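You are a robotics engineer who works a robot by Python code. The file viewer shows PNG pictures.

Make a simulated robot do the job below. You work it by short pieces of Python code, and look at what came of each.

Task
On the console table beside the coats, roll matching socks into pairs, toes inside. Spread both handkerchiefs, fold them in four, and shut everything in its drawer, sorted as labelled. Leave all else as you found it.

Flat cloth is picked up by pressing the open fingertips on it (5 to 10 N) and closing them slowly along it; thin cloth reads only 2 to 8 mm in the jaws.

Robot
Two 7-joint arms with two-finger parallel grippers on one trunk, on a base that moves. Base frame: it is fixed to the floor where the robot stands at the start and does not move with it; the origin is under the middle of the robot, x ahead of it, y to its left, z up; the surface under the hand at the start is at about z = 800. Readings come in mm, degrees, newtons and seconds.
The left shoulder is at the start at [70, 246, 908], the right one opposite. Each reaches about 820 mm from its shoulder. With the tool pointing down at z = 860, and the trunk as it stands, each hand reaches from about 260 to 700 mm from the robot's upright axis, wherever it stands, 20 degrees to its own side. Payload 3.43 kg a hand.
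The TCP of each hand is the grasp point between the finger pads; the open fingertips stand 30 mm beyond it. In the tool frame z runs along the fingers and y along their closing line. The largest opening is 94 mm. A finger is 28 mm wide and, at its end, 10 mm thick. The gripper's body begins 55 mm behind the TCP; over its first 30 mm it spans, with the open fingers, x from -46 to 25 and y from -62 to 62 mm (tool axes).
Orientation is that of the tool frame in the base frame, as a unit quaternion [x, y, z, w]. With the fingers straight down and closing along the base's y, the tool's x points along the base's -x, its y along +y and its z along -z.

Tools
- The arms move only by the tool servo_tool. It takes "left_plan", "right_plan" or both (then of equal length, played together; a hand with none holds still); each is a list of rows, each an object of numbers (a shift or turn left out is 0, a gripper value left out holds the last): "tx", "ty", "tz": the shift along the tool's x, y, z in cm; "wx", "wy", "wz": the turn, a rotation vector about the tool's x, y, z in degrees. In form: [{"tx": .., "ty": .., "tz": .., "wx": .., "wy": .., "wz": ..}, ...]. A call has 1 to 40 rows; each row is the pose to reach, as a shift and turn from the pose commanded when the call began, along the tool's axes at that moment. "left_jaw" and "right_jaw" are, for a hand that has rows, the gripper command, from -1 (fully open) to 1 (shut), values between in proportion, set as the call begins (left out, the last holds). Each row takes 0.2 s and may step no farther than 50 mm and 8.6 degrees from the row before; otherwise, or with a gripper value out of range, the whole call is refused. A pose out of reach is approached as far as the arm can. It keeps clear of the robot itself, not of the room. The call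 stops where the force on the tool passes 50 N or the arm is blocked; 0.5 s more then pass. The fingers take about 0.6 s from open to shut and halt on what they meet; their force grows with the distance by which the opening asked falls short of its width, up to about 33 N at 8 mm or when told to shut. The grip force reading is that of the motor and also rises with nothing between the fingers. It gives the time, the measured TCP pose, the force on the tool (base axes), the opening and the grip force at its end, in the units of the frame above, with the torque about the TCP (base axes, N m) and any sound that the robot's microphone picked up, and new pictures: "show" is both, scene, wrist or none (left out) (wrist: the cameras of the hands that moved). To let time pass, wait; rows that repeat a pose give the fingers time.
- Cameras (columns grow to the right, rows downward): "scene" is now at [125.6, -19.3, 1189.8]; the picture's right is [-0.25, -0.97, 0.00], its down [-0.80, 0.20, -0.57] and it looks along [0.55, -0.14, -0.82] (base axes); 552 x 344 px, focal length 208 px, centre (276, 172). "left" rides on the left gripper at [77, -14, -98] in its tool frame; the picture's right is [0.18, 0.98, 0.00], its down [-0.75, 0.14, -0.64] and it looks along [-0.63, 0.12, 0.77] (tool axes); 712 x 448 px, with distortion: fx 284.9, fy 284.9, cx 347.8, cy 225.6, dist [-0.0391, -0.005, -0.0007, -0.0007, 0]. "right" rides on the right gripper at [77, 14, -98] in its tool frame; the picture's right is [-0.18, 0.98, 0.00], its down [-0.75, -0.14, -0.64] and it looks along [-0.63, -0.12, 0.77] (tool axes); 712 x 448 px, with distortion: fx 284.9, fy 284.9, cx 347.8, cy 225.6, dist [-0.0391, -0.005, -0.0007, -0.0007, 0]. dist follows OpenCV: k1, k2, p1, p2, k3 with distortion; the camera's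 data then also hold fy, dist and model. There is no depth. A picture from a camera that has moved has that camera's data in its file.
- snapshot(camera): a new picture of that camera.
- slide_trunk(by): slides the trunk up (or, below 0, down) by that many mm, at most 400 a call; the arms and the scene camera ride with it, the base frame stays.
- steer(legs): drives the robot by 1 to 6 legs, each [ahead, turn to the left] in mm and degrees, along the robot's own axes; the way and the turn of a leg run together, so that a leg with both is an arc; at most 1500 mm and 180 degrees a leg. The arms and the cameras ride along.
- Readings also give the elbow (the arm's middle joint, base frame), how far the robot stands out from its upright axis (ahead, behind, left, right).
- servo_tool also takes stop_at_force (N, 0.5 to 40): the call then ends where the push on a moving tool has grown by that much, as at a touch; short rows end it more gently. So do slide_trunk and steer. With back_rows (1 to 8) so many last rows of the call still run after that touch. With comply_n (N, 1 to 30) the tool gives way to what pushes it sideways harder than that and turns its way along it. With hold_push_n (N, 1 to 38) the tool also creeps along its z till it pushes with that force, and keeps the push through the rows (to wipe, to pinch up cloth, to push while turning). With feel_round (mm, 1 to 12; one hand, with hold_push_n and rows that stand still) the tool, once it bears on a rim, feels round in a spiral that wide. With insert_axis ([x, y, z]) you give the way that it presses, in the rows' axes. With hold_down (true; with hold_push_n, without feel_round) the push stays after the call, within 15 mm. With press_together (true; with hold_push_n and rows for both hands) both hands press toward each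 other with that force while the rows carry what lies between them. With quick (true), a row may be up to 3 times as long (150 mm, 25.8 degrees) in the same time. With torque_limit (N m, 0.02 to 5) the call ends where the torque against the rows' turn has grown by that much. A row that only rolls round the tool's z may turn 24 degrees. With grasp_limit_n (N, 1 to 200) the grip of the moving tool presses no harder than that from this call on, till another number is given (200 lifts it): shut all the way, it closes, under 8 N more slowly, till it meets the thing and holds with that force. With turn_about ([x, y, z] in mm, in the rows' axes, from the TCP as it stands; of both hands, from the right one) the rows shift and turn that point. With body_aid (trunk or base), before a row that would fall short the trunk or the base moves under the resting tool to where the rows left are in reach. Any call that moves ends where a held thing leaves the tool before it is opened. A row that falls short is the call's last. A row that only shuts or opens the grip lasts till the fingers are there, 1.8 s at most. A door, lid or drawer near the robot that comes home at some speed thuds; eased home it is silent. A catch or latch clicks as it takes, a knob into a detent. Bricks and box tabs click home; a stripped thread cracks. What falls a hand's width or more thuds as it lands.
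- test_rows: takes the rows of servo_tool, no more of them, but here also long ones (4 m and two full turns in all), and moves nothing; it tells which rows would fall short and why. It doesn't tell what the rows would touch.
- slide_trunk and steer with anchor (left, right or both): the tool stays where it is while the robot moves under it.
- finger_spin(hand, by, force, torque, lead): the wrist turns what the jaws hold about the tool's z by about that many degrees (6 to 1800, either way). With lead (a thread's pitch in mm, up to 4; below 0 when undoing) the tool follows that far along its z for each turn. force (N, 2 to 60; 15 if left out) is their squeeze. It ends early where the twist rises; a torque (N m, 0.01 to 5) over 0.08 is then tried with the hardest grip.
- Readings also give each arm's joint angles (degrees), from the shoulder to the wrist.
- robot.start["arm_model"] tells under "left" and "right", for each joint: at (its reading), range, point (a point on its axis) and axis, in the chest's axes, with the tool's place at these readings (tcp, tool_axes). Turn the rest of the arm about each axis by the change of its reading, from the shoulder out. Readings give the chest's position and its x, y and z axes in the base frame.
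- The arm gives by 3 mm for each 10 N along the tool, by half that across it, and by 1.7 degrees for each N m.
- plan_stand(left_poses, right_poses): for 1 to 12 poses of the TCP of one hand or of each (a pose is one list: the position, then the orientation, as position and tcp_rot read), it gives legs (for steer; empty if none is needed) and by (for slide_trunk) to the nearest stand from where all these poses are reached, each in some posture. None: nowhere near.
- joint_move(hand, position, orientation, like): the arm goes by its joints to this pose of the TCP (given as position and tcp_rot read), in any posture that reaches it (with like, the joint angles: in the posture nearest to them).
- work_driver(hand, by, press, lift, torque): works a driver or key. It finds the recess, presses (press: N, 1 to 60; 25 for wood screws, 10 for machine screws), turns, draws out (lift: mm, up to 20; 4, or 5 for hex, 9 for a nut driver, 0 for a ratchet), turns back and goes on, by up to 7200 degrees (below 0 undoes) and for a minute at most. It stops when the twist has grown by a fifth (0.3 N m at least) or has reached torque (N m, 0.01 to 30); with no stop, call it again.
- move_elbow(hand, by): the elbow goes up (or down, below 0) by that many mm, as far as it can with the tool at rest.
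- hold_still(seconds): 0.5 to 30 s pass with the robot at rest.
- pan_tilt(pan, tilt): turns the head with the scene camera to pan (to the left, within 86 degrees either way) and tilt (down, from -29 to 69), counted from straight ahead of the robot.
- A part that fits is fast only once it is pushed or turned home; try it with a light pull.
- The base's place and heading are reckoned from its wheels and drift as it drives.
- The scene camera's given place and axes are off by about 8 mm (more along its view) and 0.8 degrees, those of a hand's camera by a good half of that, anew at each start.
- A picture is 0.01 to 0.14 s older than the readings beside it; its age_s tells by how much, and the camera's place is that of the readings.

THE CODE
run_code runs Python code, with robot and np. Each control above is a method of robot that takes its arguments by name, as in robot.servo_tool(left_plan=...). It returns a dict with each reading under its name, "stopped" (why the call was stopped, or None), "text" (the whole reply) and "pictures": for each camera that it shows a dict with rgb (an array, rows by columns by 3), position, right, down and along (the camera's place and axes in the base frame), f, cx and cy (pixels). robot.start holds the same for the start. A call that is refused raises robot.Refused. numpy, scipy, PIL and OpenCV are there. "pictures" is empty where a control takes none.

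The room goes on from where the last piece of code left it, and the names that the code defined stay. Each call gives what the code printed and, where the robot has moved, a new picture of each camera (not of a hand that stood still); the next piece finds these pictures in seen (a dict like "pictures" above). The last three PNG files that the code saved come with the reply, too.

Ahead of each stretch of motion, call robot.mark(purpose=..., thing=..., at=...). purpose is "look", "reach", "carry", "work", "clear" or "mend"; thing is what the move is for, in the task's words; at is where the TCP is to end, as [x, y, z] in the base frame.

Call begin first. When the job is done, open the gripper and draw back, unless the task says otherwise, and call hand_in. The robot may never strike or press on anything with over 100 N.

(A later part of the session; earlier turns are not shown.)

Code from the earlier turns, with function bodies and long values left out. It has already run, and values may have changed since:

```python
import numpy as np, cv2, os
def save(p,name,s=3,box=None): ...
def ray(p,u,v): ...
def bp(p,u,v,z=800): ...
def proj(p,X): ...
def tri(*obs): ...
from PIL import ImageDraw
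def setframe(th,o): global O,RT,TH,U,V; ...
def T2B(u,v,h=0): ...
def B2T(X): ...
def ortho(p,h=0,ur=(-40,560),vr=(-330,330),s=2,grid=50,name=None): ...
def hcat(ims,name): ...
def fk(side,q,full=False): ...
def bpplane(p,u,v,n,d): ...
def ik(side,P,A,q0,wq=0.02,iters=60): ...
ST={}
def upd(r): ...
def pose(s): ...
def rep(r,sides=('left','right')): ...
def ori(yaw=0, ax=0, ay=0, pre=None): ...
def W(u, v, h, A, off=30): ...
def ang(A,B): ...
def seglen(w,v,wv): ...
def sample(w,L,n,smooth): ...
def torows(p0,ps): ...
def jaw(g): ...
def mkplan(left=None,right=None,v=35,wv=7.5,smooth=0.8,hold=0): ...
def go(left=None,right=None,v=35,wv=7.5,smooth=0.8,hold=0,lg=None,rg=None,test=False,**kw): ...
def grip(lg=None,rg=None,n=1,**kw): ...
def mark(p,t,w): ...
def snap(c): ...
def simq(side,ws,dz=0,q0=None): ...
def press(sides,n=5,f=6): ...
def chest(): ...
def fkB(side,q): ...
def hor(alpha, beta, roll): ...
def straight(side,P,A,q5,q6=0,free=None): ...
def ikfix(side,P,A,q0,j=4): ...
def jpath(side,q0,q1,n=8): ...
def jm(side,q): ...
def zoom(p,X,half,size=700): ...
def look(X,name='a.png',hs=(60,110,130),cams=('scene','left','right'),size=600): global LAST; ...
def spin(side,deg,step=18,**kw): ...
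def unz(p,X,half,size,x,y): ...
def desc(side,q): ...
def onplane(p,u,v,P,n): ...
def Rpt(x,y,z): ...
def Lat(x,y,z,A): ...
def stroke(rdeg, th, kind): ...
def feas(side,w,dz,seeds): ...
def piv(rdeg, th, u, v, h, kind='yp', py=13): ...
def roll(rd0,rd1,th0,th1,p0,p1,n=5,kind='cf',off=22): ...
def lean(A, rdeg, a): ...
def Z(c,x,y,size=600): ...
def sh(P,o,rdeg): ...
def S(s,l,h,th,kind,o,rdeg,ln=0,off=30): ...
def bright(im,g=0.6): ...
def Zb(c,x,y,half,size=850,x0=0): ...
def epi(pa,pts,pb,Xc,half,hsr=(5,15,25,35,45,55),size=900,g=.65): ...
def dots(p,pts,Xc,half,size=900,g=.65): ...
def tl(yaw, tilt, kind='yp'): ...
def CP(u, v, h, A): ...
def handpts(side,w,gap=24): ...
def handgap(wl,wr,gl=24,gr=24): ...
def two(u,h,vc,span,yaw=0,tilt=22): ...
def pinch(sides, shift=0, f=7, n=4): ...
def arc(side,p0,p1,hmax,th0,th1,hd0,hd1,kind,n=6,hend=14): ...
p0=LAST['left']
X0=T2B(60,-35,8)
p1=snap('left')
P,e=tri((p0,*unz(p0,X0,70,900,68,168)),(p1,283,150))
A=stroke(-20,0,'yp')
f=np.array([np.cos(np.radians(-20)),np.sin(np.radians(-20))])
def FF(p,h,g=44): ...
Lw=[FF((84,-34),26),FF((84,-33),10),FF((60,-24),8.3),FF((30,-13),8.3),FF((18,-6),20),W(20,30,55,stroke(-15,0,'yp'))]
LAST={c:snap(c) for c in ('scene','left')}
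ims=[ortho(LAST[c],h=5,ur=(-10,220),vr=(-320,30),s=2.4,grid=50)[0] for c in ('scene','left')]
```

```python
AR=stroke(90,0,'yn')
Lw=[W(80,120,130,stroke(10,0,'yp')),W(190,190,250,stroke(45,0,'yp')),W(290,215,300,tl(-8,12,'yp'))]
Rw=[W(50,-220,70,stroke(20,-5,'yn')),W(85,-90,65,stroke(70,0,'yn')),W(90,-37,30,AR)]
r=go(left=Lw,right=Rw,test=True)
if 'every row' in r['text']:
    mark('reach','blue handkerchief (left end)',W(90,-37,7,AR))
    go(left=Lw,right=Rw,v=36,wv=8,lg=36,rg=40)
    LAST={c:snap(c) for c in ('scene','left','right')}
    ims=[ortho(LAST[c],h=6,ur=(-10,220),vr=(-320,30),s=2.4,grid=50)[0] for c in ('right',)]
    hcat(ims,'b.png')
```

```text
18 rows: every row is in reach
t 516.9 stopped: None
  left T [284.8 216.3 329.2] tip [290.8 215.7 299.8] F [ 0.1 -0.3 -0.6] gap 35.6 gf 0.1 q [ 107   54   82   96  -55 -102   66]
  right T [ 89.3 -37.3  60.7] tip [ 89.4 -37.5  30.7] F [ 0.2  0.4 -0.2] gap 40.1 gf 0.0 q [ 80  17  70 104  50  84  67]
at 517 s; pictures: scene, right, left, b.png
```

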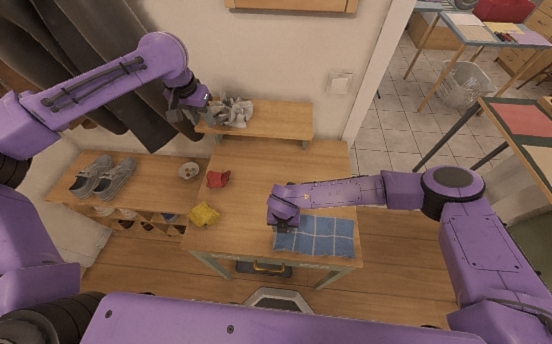

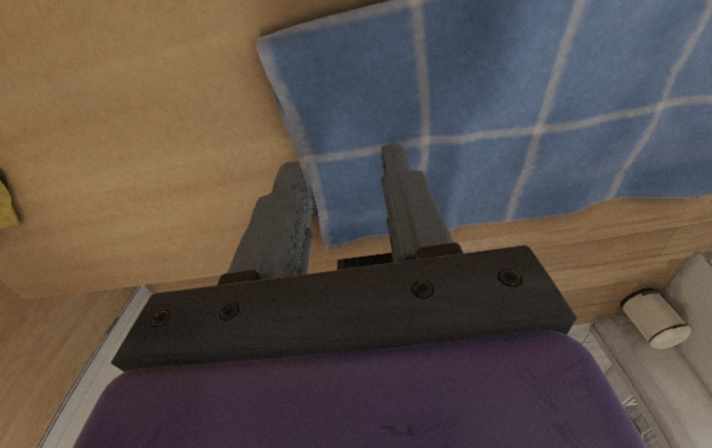

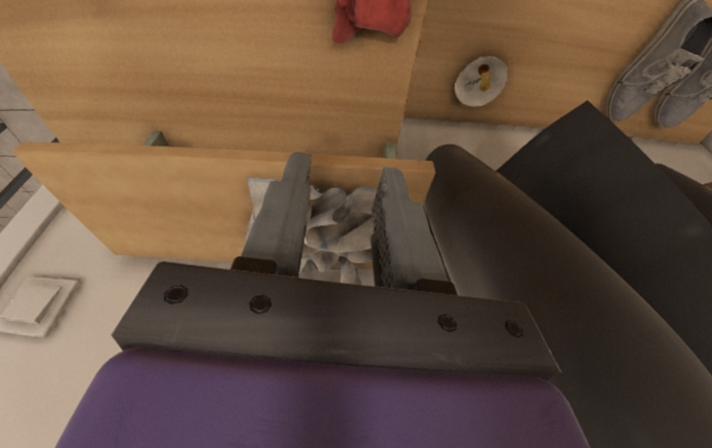

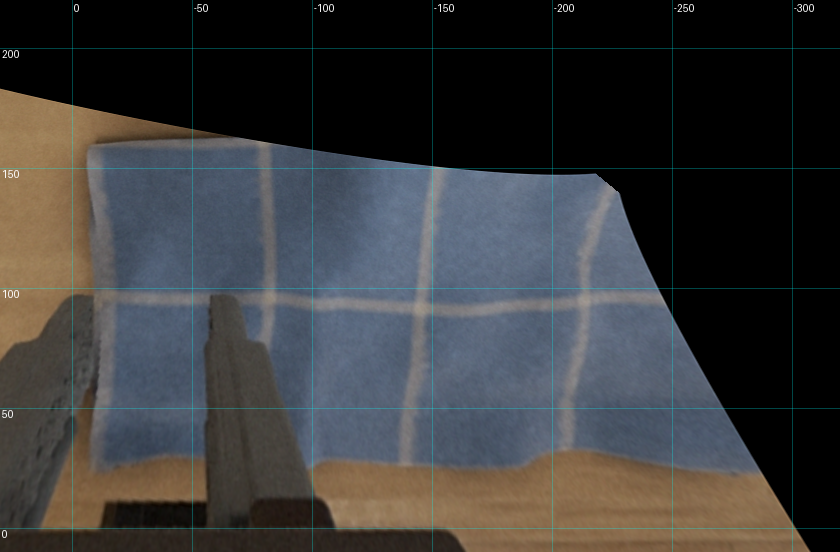

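```python
def pinch(sides,shift=0,f=7,n=7):
    for k in range(3):
        press(sides,3,f)
        if all(abs(ST[s+'_contact_force'][2])>f-2.5 for s in sides):break
    a={}
    for s in sides:
        d=shift[s] if isinstance(shift,dict) else shift
        a[s+'_plan']=[{'ty':d/10*x} for x in [0.3,0.6,0.85]+[1]*(n-3)];a[s+'_jaw']=1.0
    return rep(robot.servo_tool(**a,hold_push_n=f,grasp_limit_n=15),sides)
go(right=[W(90,-36.5,6.5,AR)],v=14)
s=float(np.sign(pose('right')[1][:,1]@V))
pinch(('right',),{'right':-13*s},f=8)
if ST['right_finger_gap']>6: grip(rg=0,n=3)
if ST['right_finger_gap']>1.2:
    mark('work','blue handkerchief (second fold)',W(90,-238,16,stroke(90,-50,'yn')))
    go(right=[W(90,-60,36,stroke(90,-8,'yn'))],v=16)
LAST={c:snap(c) for c in ('scene','right')}
hcat([bright(zoom(LAST['right'],pose('right')[0],190,700),.8),zoom(LAST['scene'],T2B(100,-130,10),55,700)],'a.png')
```

```text
t 518.3 stopped: None
  right T [ 89.7 -36.4  36.1] tip [ 89.8 -36.3   6.1] F [0.3 0.4 0.4] gap 40.1 gf 0.0 q [ 77  16  69 101  48  81  68]
t 519.1 stopped: None
  right T [ 89.6 -36.2  34.8] tip [ 89.7 -36.1   4.8] F [ 0.5 -1.7 11.4] gap 40.0 gf 0.2 q [ 77  16  68 100  48  81  68]
t 521.2 stopped: None
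  right T [ 90.  -48.6  34.9] tip [ 90.1 -48.3   4.9] F [0.4 0.8 5.8] gap 5.8 gf 2.6 q [ 77  18  68 102  48  80  67]
t 522.8 stopped: None
  right T [ 90.3 -64.4  62.8] tip [ 90.2 -60.2  33.1] F [-0.3 -0.4 -0.7] gap 2.2 gf 16.5 q [ 78  28  71 111  50  75  66]
at 523 s; pictures: scene, right, a.png
```

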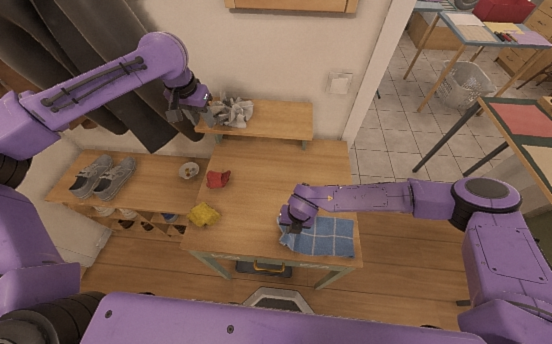

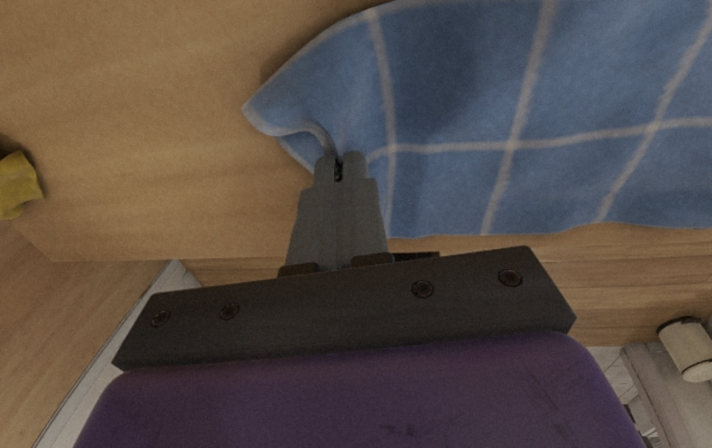

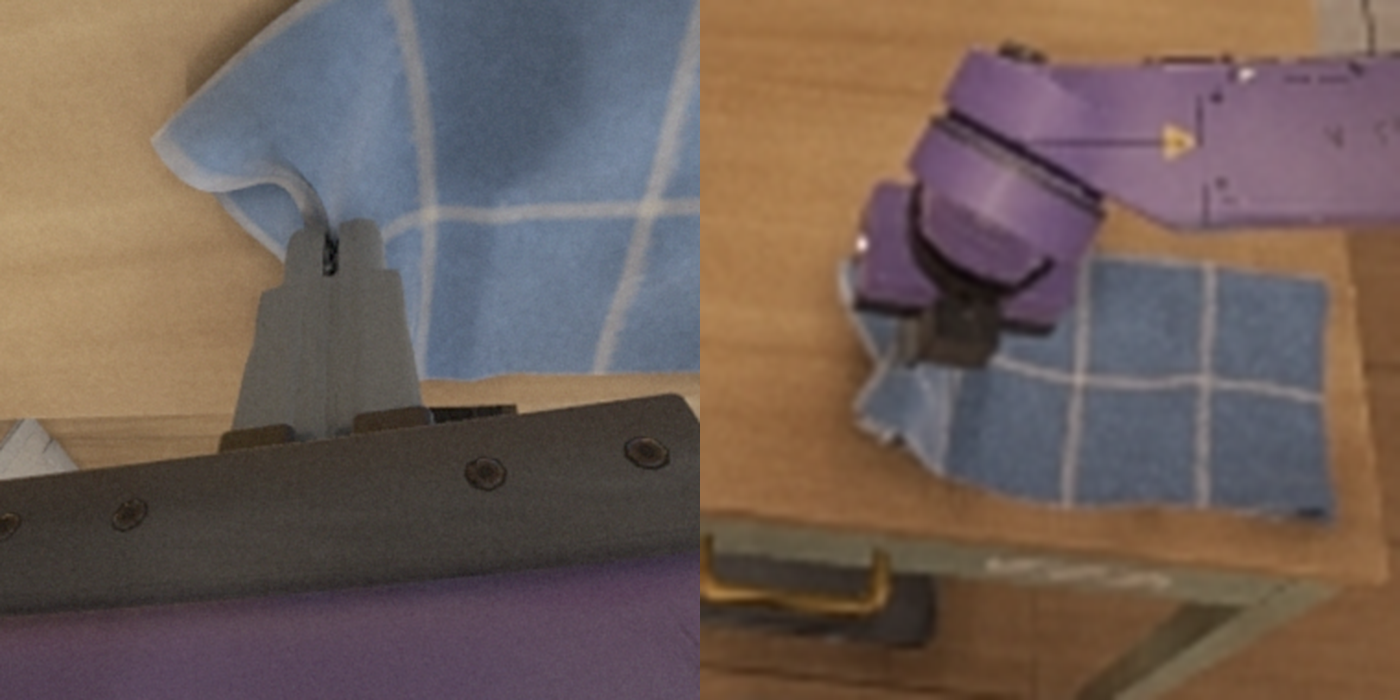

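```python
Rw=[W(90,-90,66,stroke(90,-20,'yn')),W(90,-145,84,stroke(90,-36,'yn')),W(90,-205,66,stroke(90,-50,'yn')),W(90,-238,32,stroke(90,-55,'yn'))]
r=go(right=Rw,test=True)
if 'every row' in r['text']:
    go(right=Rw,v=24,wv=7)
    LAST={c:snap(c) for c in ('scene','right')}
    hcat([bright(zoom(LAST['right'],pose('right')[0],190,700),.8),zoom(LAST['scene'],T2B(100,-215,10),40,700)],'a.png')
```

```text
9 rows: every row is in reach
t 525.9 stopped: None
  right T [  89.5 -263.    49.4] tip [  89.6 -238.4   32.2] F [-1.7 -1.1 -0.3] gap 2.2 gf 16.6 q [ 52  75  84 106 130  47 -30]
at 526 s; pictures: scene, right, a.png
```

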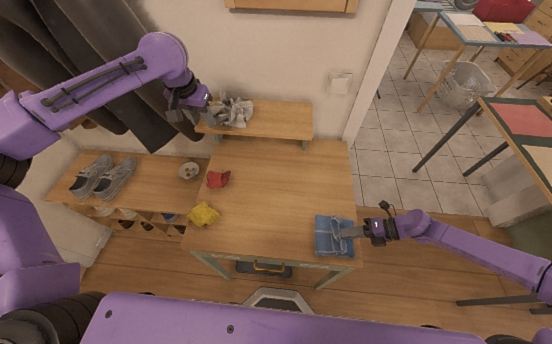

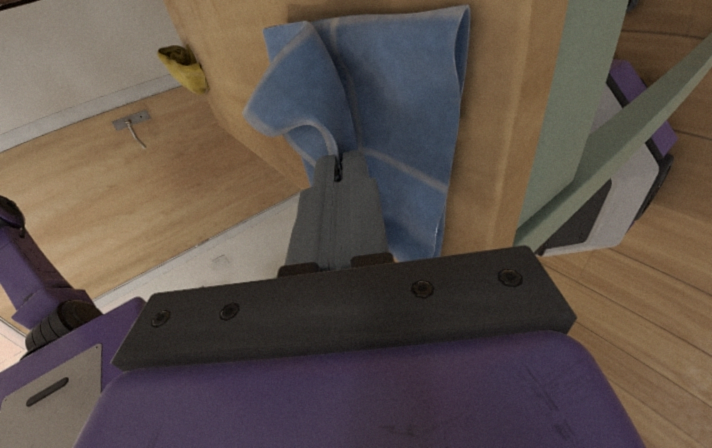

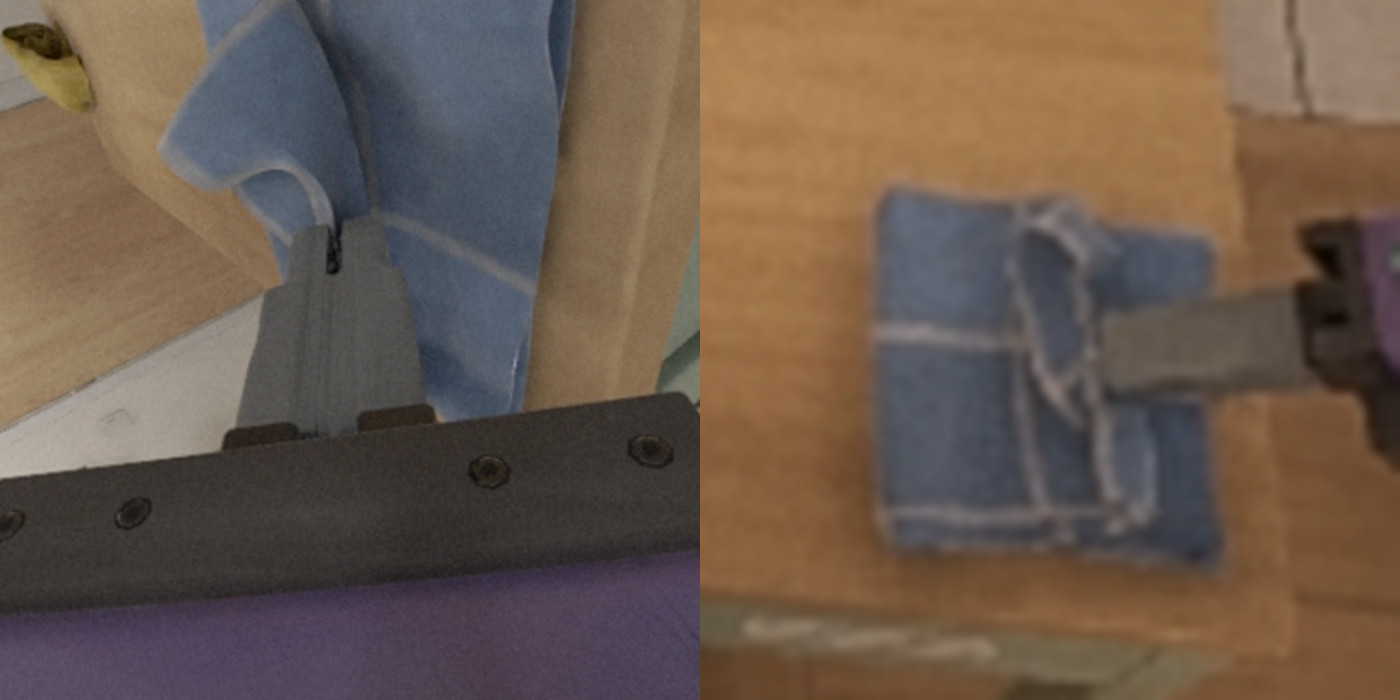

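```python
go(right=[W(90,-246,22,stroke(90,-55,'yn'))],v=14)
Rw=[W(90,-254,24,stroke(90,-52,'yn')),W(90,-285,24,stroke(90,-40,'yn')),W(90,-305,45,stroke(90,-28,'yn'))]
mark('clear','blue handkerchief (hem)',Rw[-1])
grip(rg=16)
go(right=Rw,v=16,wv=6)
LAST={c:snap(c) for c in ('scene','right')}
hcat([bright(zoom(LAST['right'],T2B(95,-225,10),170,700),.8),zoom(LAST['scene'],T2B(100,-215,10),40,700)],'a.png')
```

```text
t 527.2 stopped: None
  right T [  90.1 -270.7   38.6] tip [  90.1 -246.2   21.3] F [-1.6 -0.8 -0.6] gap 2.2 gf 16.5 q [ 52  74  84 103 131  48 -32]
t 527.7 stopped: None
  right T [  90.2 -270.7   38.3] tip [  90.2 -246.2   21. ] F [-1.9 -0.9 -0.7] gap 16.2 gf 0.0 q [ 52  74  84 103 131  48 -32]
t 529.6 stopped: None
  right T [  91.  -319.2   71.6] tip [  91.  -305.1   45.1] F [-1.7 -0.2 -0.5] gap 16.2 gf 0.2 q [ 68  82  79 117  85  56   8]
at 530 s; pictures: scene, right, a.png
```

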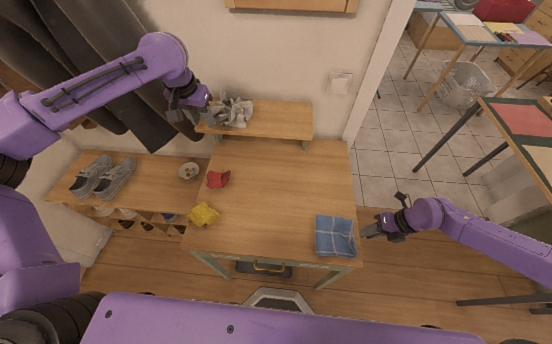

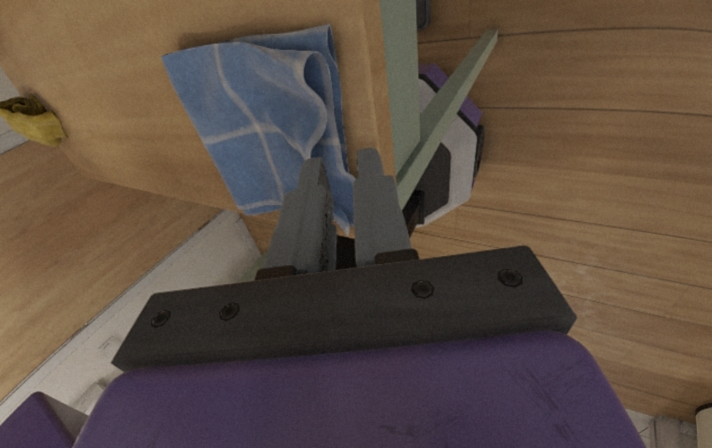

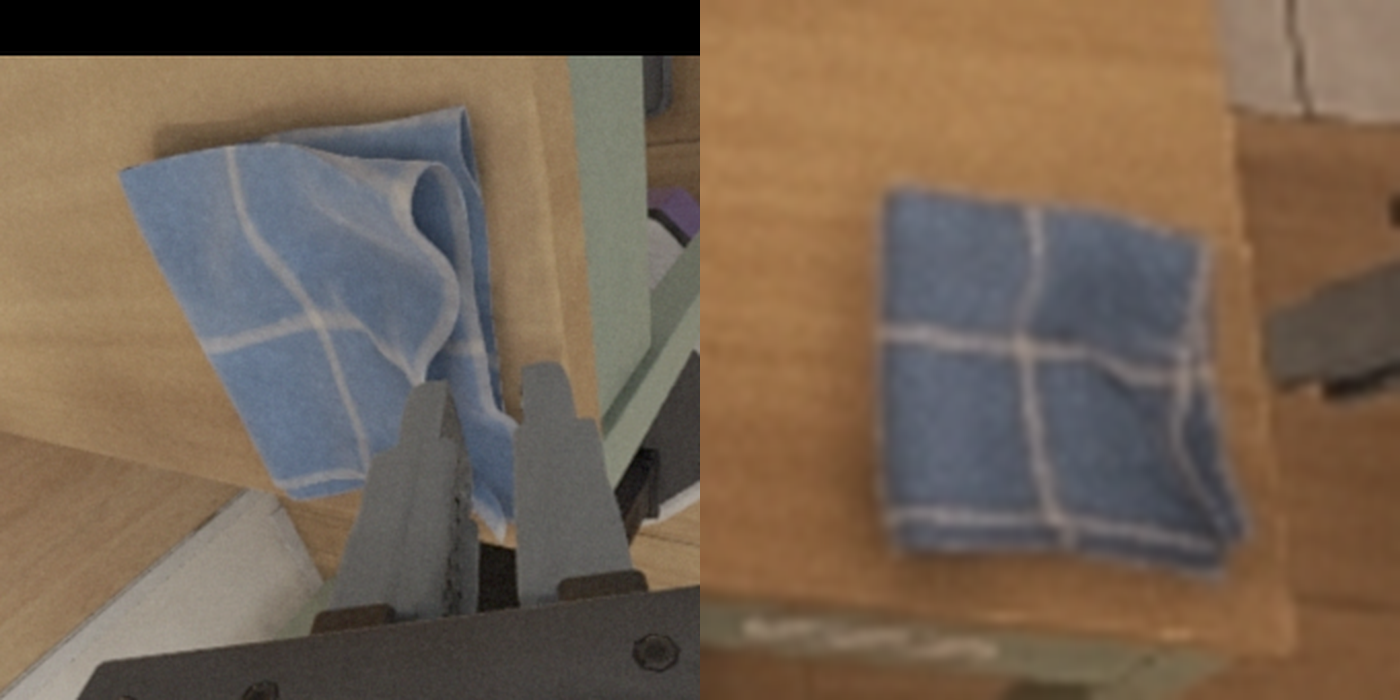

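```python
LAST={c:snap(c) for c in ('scene','left','right')}
Xc=T2B(420,310,230)
im1=bright(zoom(LAST['scene'],Xc,70,850),.6);im2=bright(zoom(LAST['left'],Xc,170,850),.55)
for im,p,half in ((im1,LAST['scene'],70),(im2,LAST['left'],170)):
    d=ImageDraw.Draw(im);c=proj(p,Xc)[0];x0,y0=int(c[0]-half),int(c[1]-half);k=850/(2*half)
    for (u,v),col in (((380,320),'red'),((420,320),'lime'),((380,350),'cyan'),((330,350),'yellow')):
        q=(proj(p,[T2B(u,v,h) for h in (200,300,400)])-[x0,y0])*k;d.line([tuple(a) for a in q],fill=col)
        for a in q:d.ellipse([a[0]-3,a[1]-3,a[0]+3,a[1]+3],fill=col)
hcat([im1,im2],'a.png')
ims=[ortho(LAST[c],h=10,ur=(0,200),vr=(-320,-110),s=3.6,grid=20)[0] for c in ('scene','right')]
hcat(ims,'b.png')
```

```text
at 530 s; pictures: a.png, b.png
```

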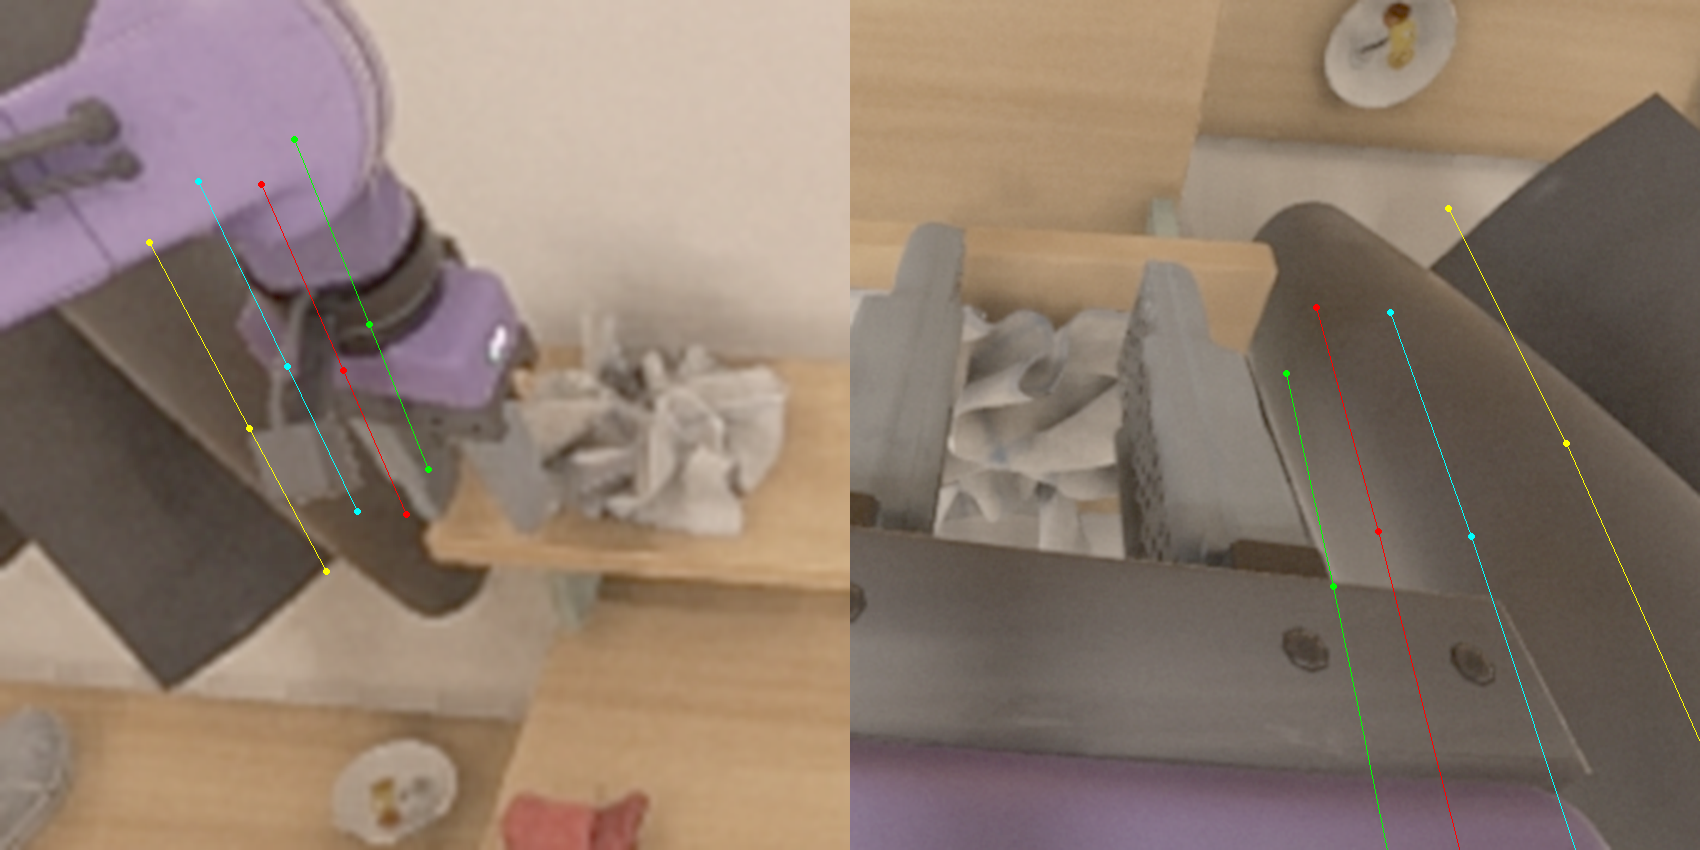

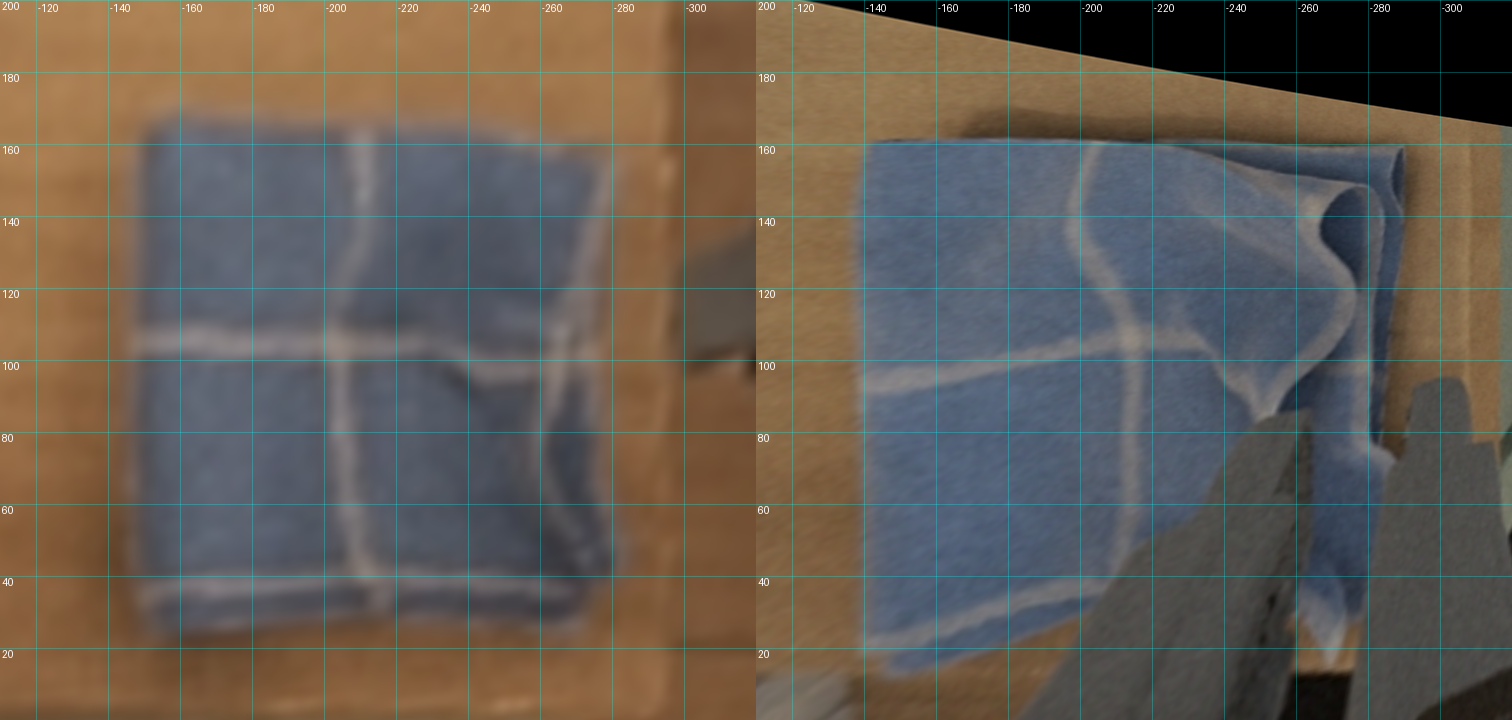

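```python
P,e=tri((LAST['scene'],*unz(LAST['scene'],Xc,70,850,440,612)),(LAST['left'],*unz(LAST['left'],Xc,170,850,465,205)));print('sleeve end',B2T(P),e)
P,e=tri((LAST['scene'],*unz(LAST['scene'],Xc,70,850,168,688)),(LAST['left'],*unz(LAST['left'],Xc,170,850,806,95)));print('coat corner',B2T(P),e)
P,e=tri((LAST['scene'],*unz(LAST['scene'],Xc,70,850,740,532)),(LAST['left'],248,178));print('white right corner',B2T(P),e)
for yr,tr in ((35,40),(35,44),(30,44)):
    AR=tl(yr,tr,'yn');AL=tl(0,22,'yp')
    Lw=[CP(372,252,262,AL),CP(402,250,208,AL)];Rw=[W(200,-150,200,stroke(100,-20,'yn')),CP(345,105,262,AR),CP(398,136,208,AR)]
    print(yr,tr,handgap(Lw[-1],Rw[-1],36,36));r=go(left=Lw,right=Rw,test=True)
```

```text
sleeve end [430.7 363.1  58.8] [1.4683989161661022, 1.4683989161662692]
coat corner [354.6 530.6  46.3] [2.056067676194463, 2.0560676761943233]
white right corner [378.7 120.4 206.1] [0.21487390105790533, 0.21487390105810963]
35 40 19.03626160231095
20 rows: every row is in reach
35 44 24.973580921083368
20 rows: every row is in reach
30 44 19.053692458994014
20 rows: every row is in reach
at 530 s; pictures: scene
```

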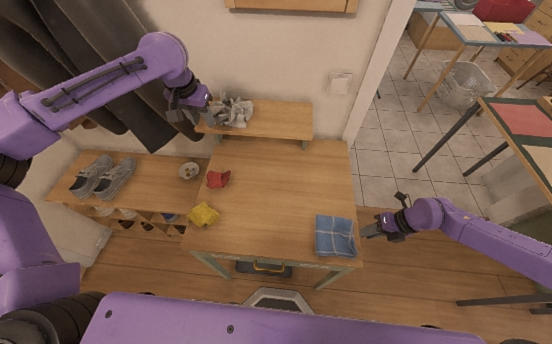

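```python
AR=tl(35,40,'yn');AL=tl(0,22,'yp')
Lw=[CP(364,252,262,AL)];Rw=[W(120,-270,120,stroke(92,-24,'yn')),W(230,-90,235,tl(15,25,'yn')),CP(350,108,258,AR)]
r=go(left=Lw,right=Rw,test=True)
if 'every row' in r['text']:
    mark('reach','white handkerchief (front corners)',Rw[-1])
    go(left=Lw,right=Rw,v=40,wv=8,lg=34,rg=34)
    X=T2B(420,195,210);hs=(36,170,170);look(X,hs=hs)
    i1,_=ortho(LAST['left'],h=206,ur=(340,540),vr=(80,320),s=3.4,grid=20);i2,_=ortho(LAST['right'],h=206,ur=(340,540),vr=(80,320),s=3.4,grid=20)
    hcat([bright(i1,.8),bright(i2,.7)],'b.png')
```

```text
18 rows: every row is in reach
t 533.6 stopped: None
  left T [364.2 251.7 293. ] tip [375.4 251.6 265.2] F [ 0.1 -0.5  0.5] gap 35.6 gf 0.0 q [ 98  51  84  84 -72 -86  59]
  right T [340.  104.  287.5] tip [355.7 115.  264.5] F [-1.   0.3  1. ] gap 34.2 gf 0.1 q [89 -1 91 66 47 68 19]
at 534 s; pictures: scene, right, left, a.png, b.png
```

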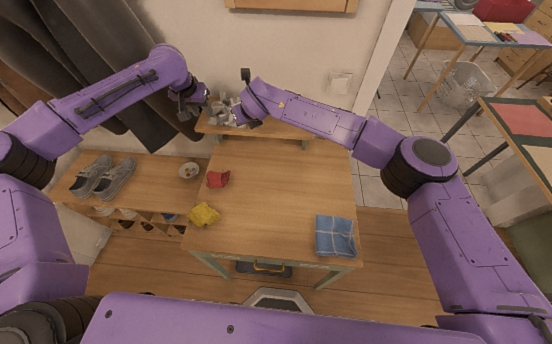

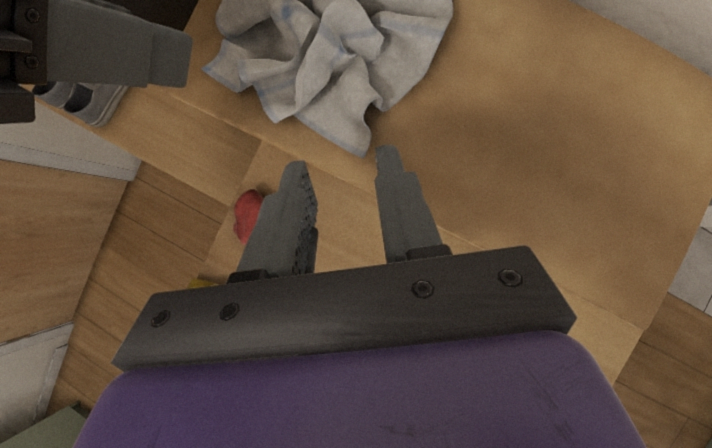

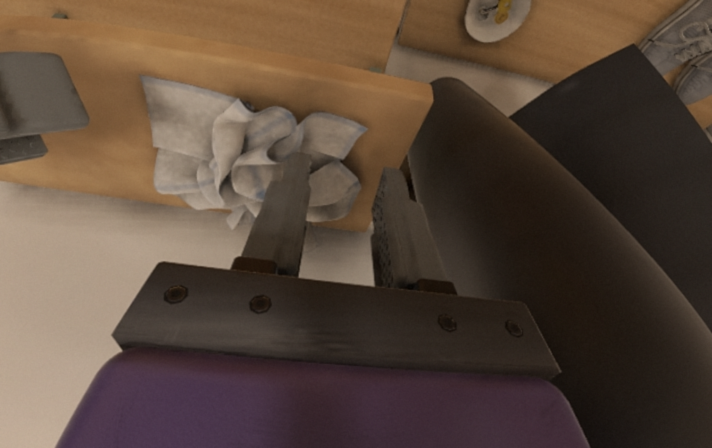

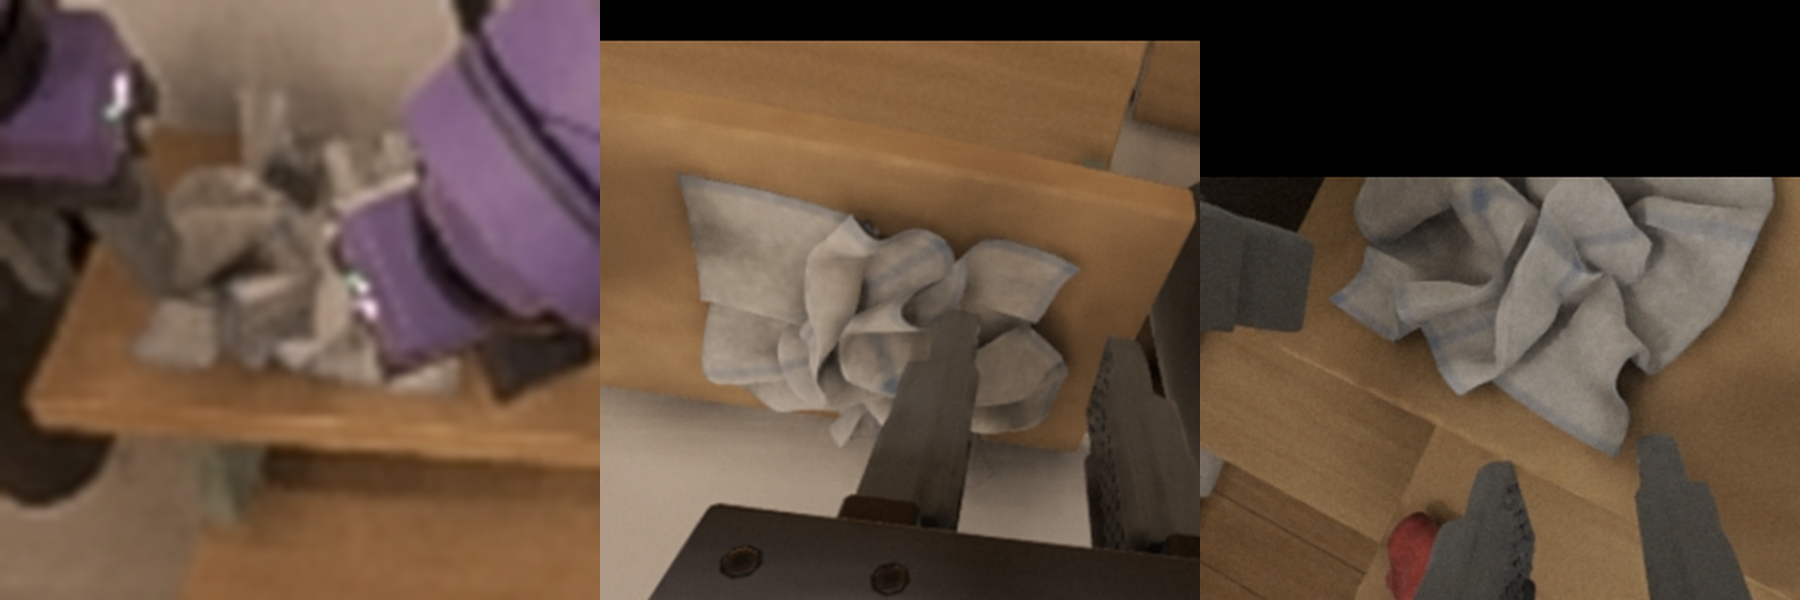

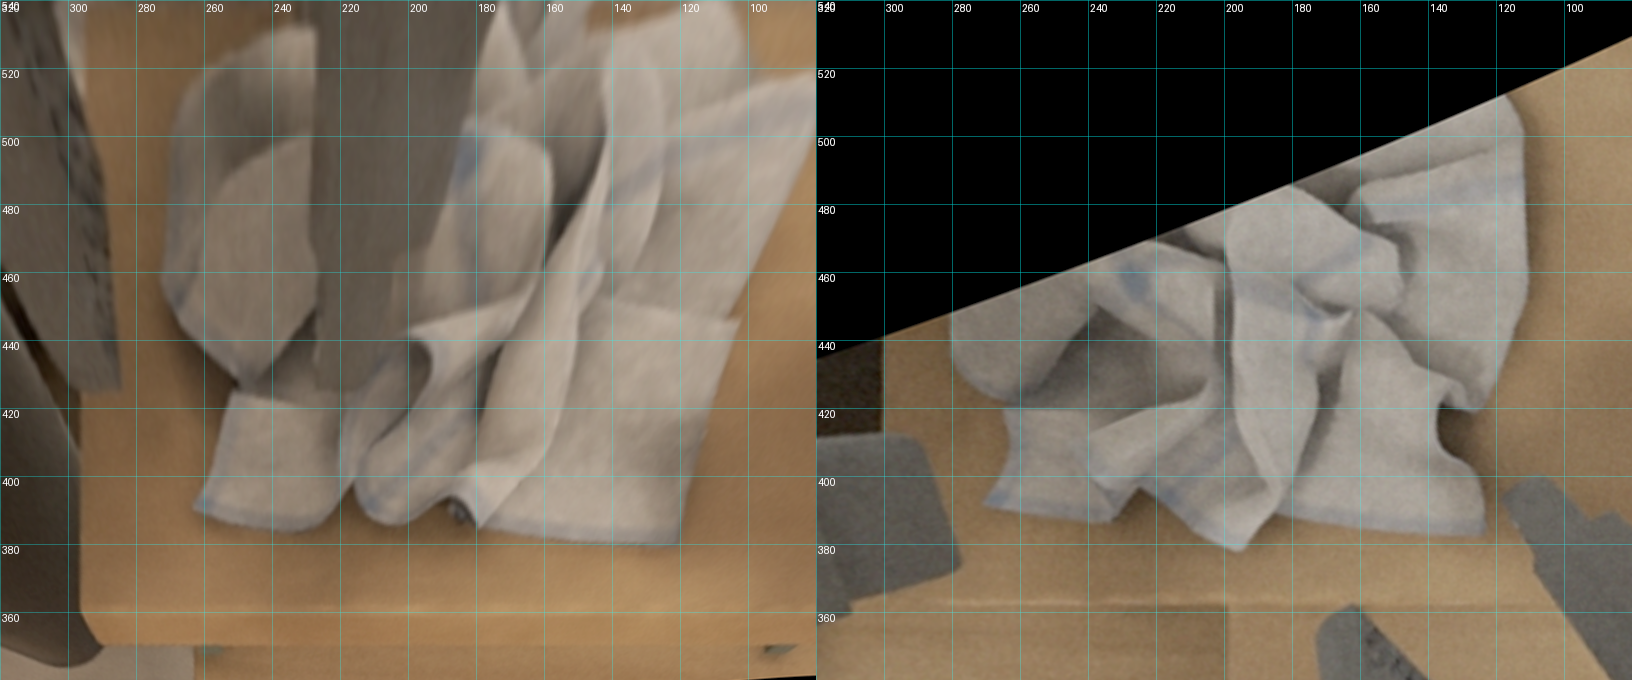

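```python
AR=tl(29,42,'yn');AL=tl(-4,22,'yp')
Lw=[CP(384,249,232,AL),CP(394,248,208,AL)];Rw=[CP(380,131,230,AR),CP(394,139,208,AR)]
print(handgap(Lw[-1],Rw[-1],32,32));r=go(left=Lw,right=Rw,test=True)
if 'every row' in r['text']:
    go(left=Lw,right=Rw,v=25,wv=7,lg=31,rg=31)
    pinch(('left','right'),0,f=7)
    X=T2B(400,195,210);hs=(36,170,170);look(X,hs=hs)
```

```text
10.67574232832816
4 rows: every row is in reach
t 535.3 stopped: None
  left T [394.3 247.7 239.8] tip [405.5 247.1 212. ] F [ 0.  -0.3  0.6] gap 30.6 gf 0.1 q [ 92  46  85  74 -76 -79  50]
  right T [384.9 133.6 238.1] tip [402.3 143.4 215.7] F [-1.2 -0.2  1. ] gap 31.1 gf 0.0 q [ 83 -16  91  38  46  58  19]
t 536.3 stopped: None
  left T [395.8 248.3 237.1] tip [407.1 247.6 209.3] F [-1.2 -0.1  6.8] gap 30.4 gf 0.1 q [ 91  45  85  73 -76 -78  49]
  right T [385.8 134.6 236.4] tip [403.2 144.4 214.1] F [-0.9  0.   1.8] gap 31.1 gf 0.1 q [ 83 -17  91  37  47  58  18]
t 537.1 stopped: None
  left T [395.7 248.2 237.1] tip [407.  247.4 209.3] F [-0.9  0.1  6.8] gap 30.4 gf 0.1 q [ 91  45  85  73 -76 -78  49]
  right T [386.6 134.7 235.9] tip [404.1 144.5 213.6] F [-1.8 -0.6  4.2] gap 31.3 gf 0.2 q [ 83 -18  91  36  47  57  17]
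t 538.0 stopped: None
  left T [395.7 248.2 237.1] tip [407.  247.5 209.3] F [-0.9  0.3  6.7] gap 30.4 gf 0.0 q [ 91  45  85  73 -76 -78  49]
  right T [387.1 135.2 235.8] tip [404.6 145.1 213.5] F [-0.5 -1.2  6.2] gap 31.1 gf 0.1 q [ 83 -18  91  35  47  57  17]
t 540.9 stopped: None
  left T [396.1 246.9 237. ] tip [407.5 246.1 209.3] F [-0.3 -0.9  8.1] gap 2.2 gf 17.2 q [ 91  45  84  73 -76 -77  49]
  right T [387.1 135.9 235.7] tip [404.7 145.8 213.5] F [-2.   0.7  7.3] gap 7.9 gf 13.8 q [ 83 -18  91  35  47  57  17]
at 541 s; pictures: scene, right, left, a.png
```

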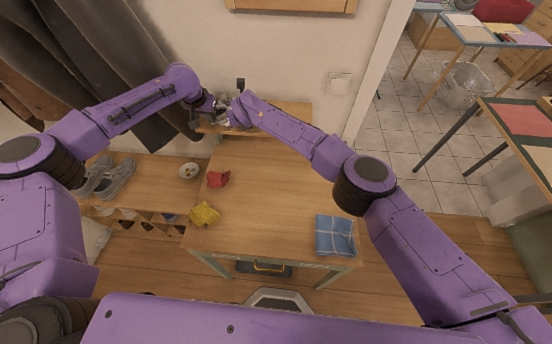

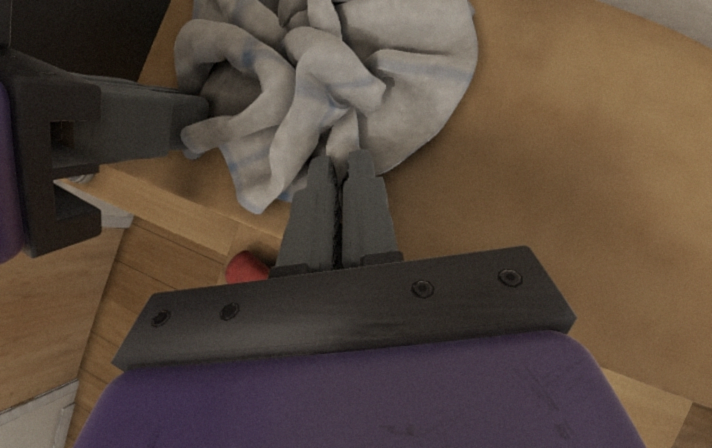

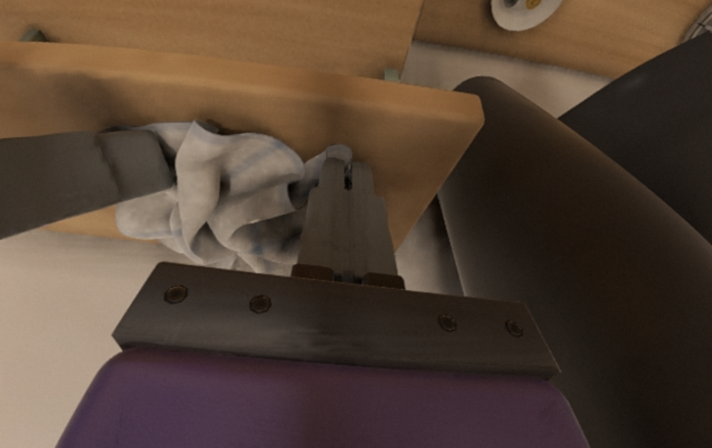

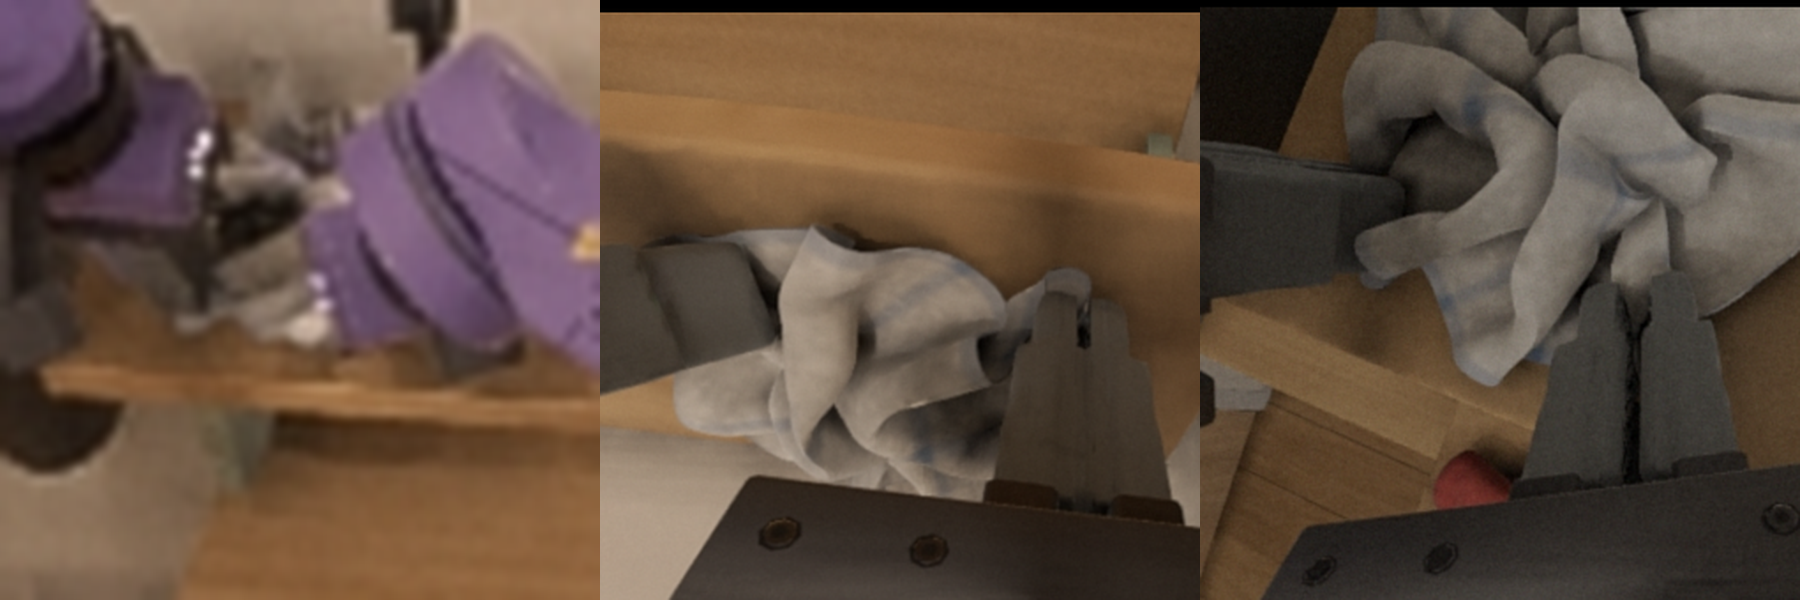

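```python
r=robot.hold_still(seconds=0.5);rep(r)
PR,AR_=pose('right')
go(right=[(PR+[0,0,3],AR_)],v=5,rg=0,grasp_limit_n=24,hold=1)
Lw=[CP(384,250,252,tl(-4,22,'yp'))];Rw=[CP(380,112,250,tl(26,40,'yn'))]
mark('carry','white handkerchief (lift and open)',Lw[-1])
go(left=Lw,right=Rw,v=20)
X=T2B(400,185,230);look(X,hs=hs)
```

```text
t 541.4 stopped: None
  left T [396.2 247.  237.1] tip [407.6 246.2 209.4] F [-0.4 -0.9  7.1] gap 2.2 gf 17.2 q [ 91  45  84  73 -76 -77  49]
  right T [387.2 135.9 235.7] tip [404.8 145.8 213.5] F [-1.8  0.4  7.2] gap 7.9 gf 14.6 q [ 83 -18  91  35  47  57  18]
t 543.4 stopped: None
  right T [389.1 135.6 235.9] tip [406.7 145.6 213.7] F [-1.7 -0.5  3.6] gap 1.8 gf 20.1 q [ 83 -18  92  34  47  56  17]
    right off by 3.4 mm 0.1 deg
t 545.7 stopped: None
  left T [386.1 251.3 278.2] tip [397.1 250.6 250.3] F [ 0.2 -0.6 -0.6] gap 2.2 gf 17.0 q [ 97  47  84  76 -71 -83  51]
  right T [372.4 108.6 279.3] tip [389.6 117.1 256.2] F [-0.4 -0.3  1.4] gap 1.8 gf 20.2 q [89 -9 90 52 46 68 23]
    left off by 5.7 mm 0.5 deg
at 546 s; pictures: scene, right, left, a.png
```

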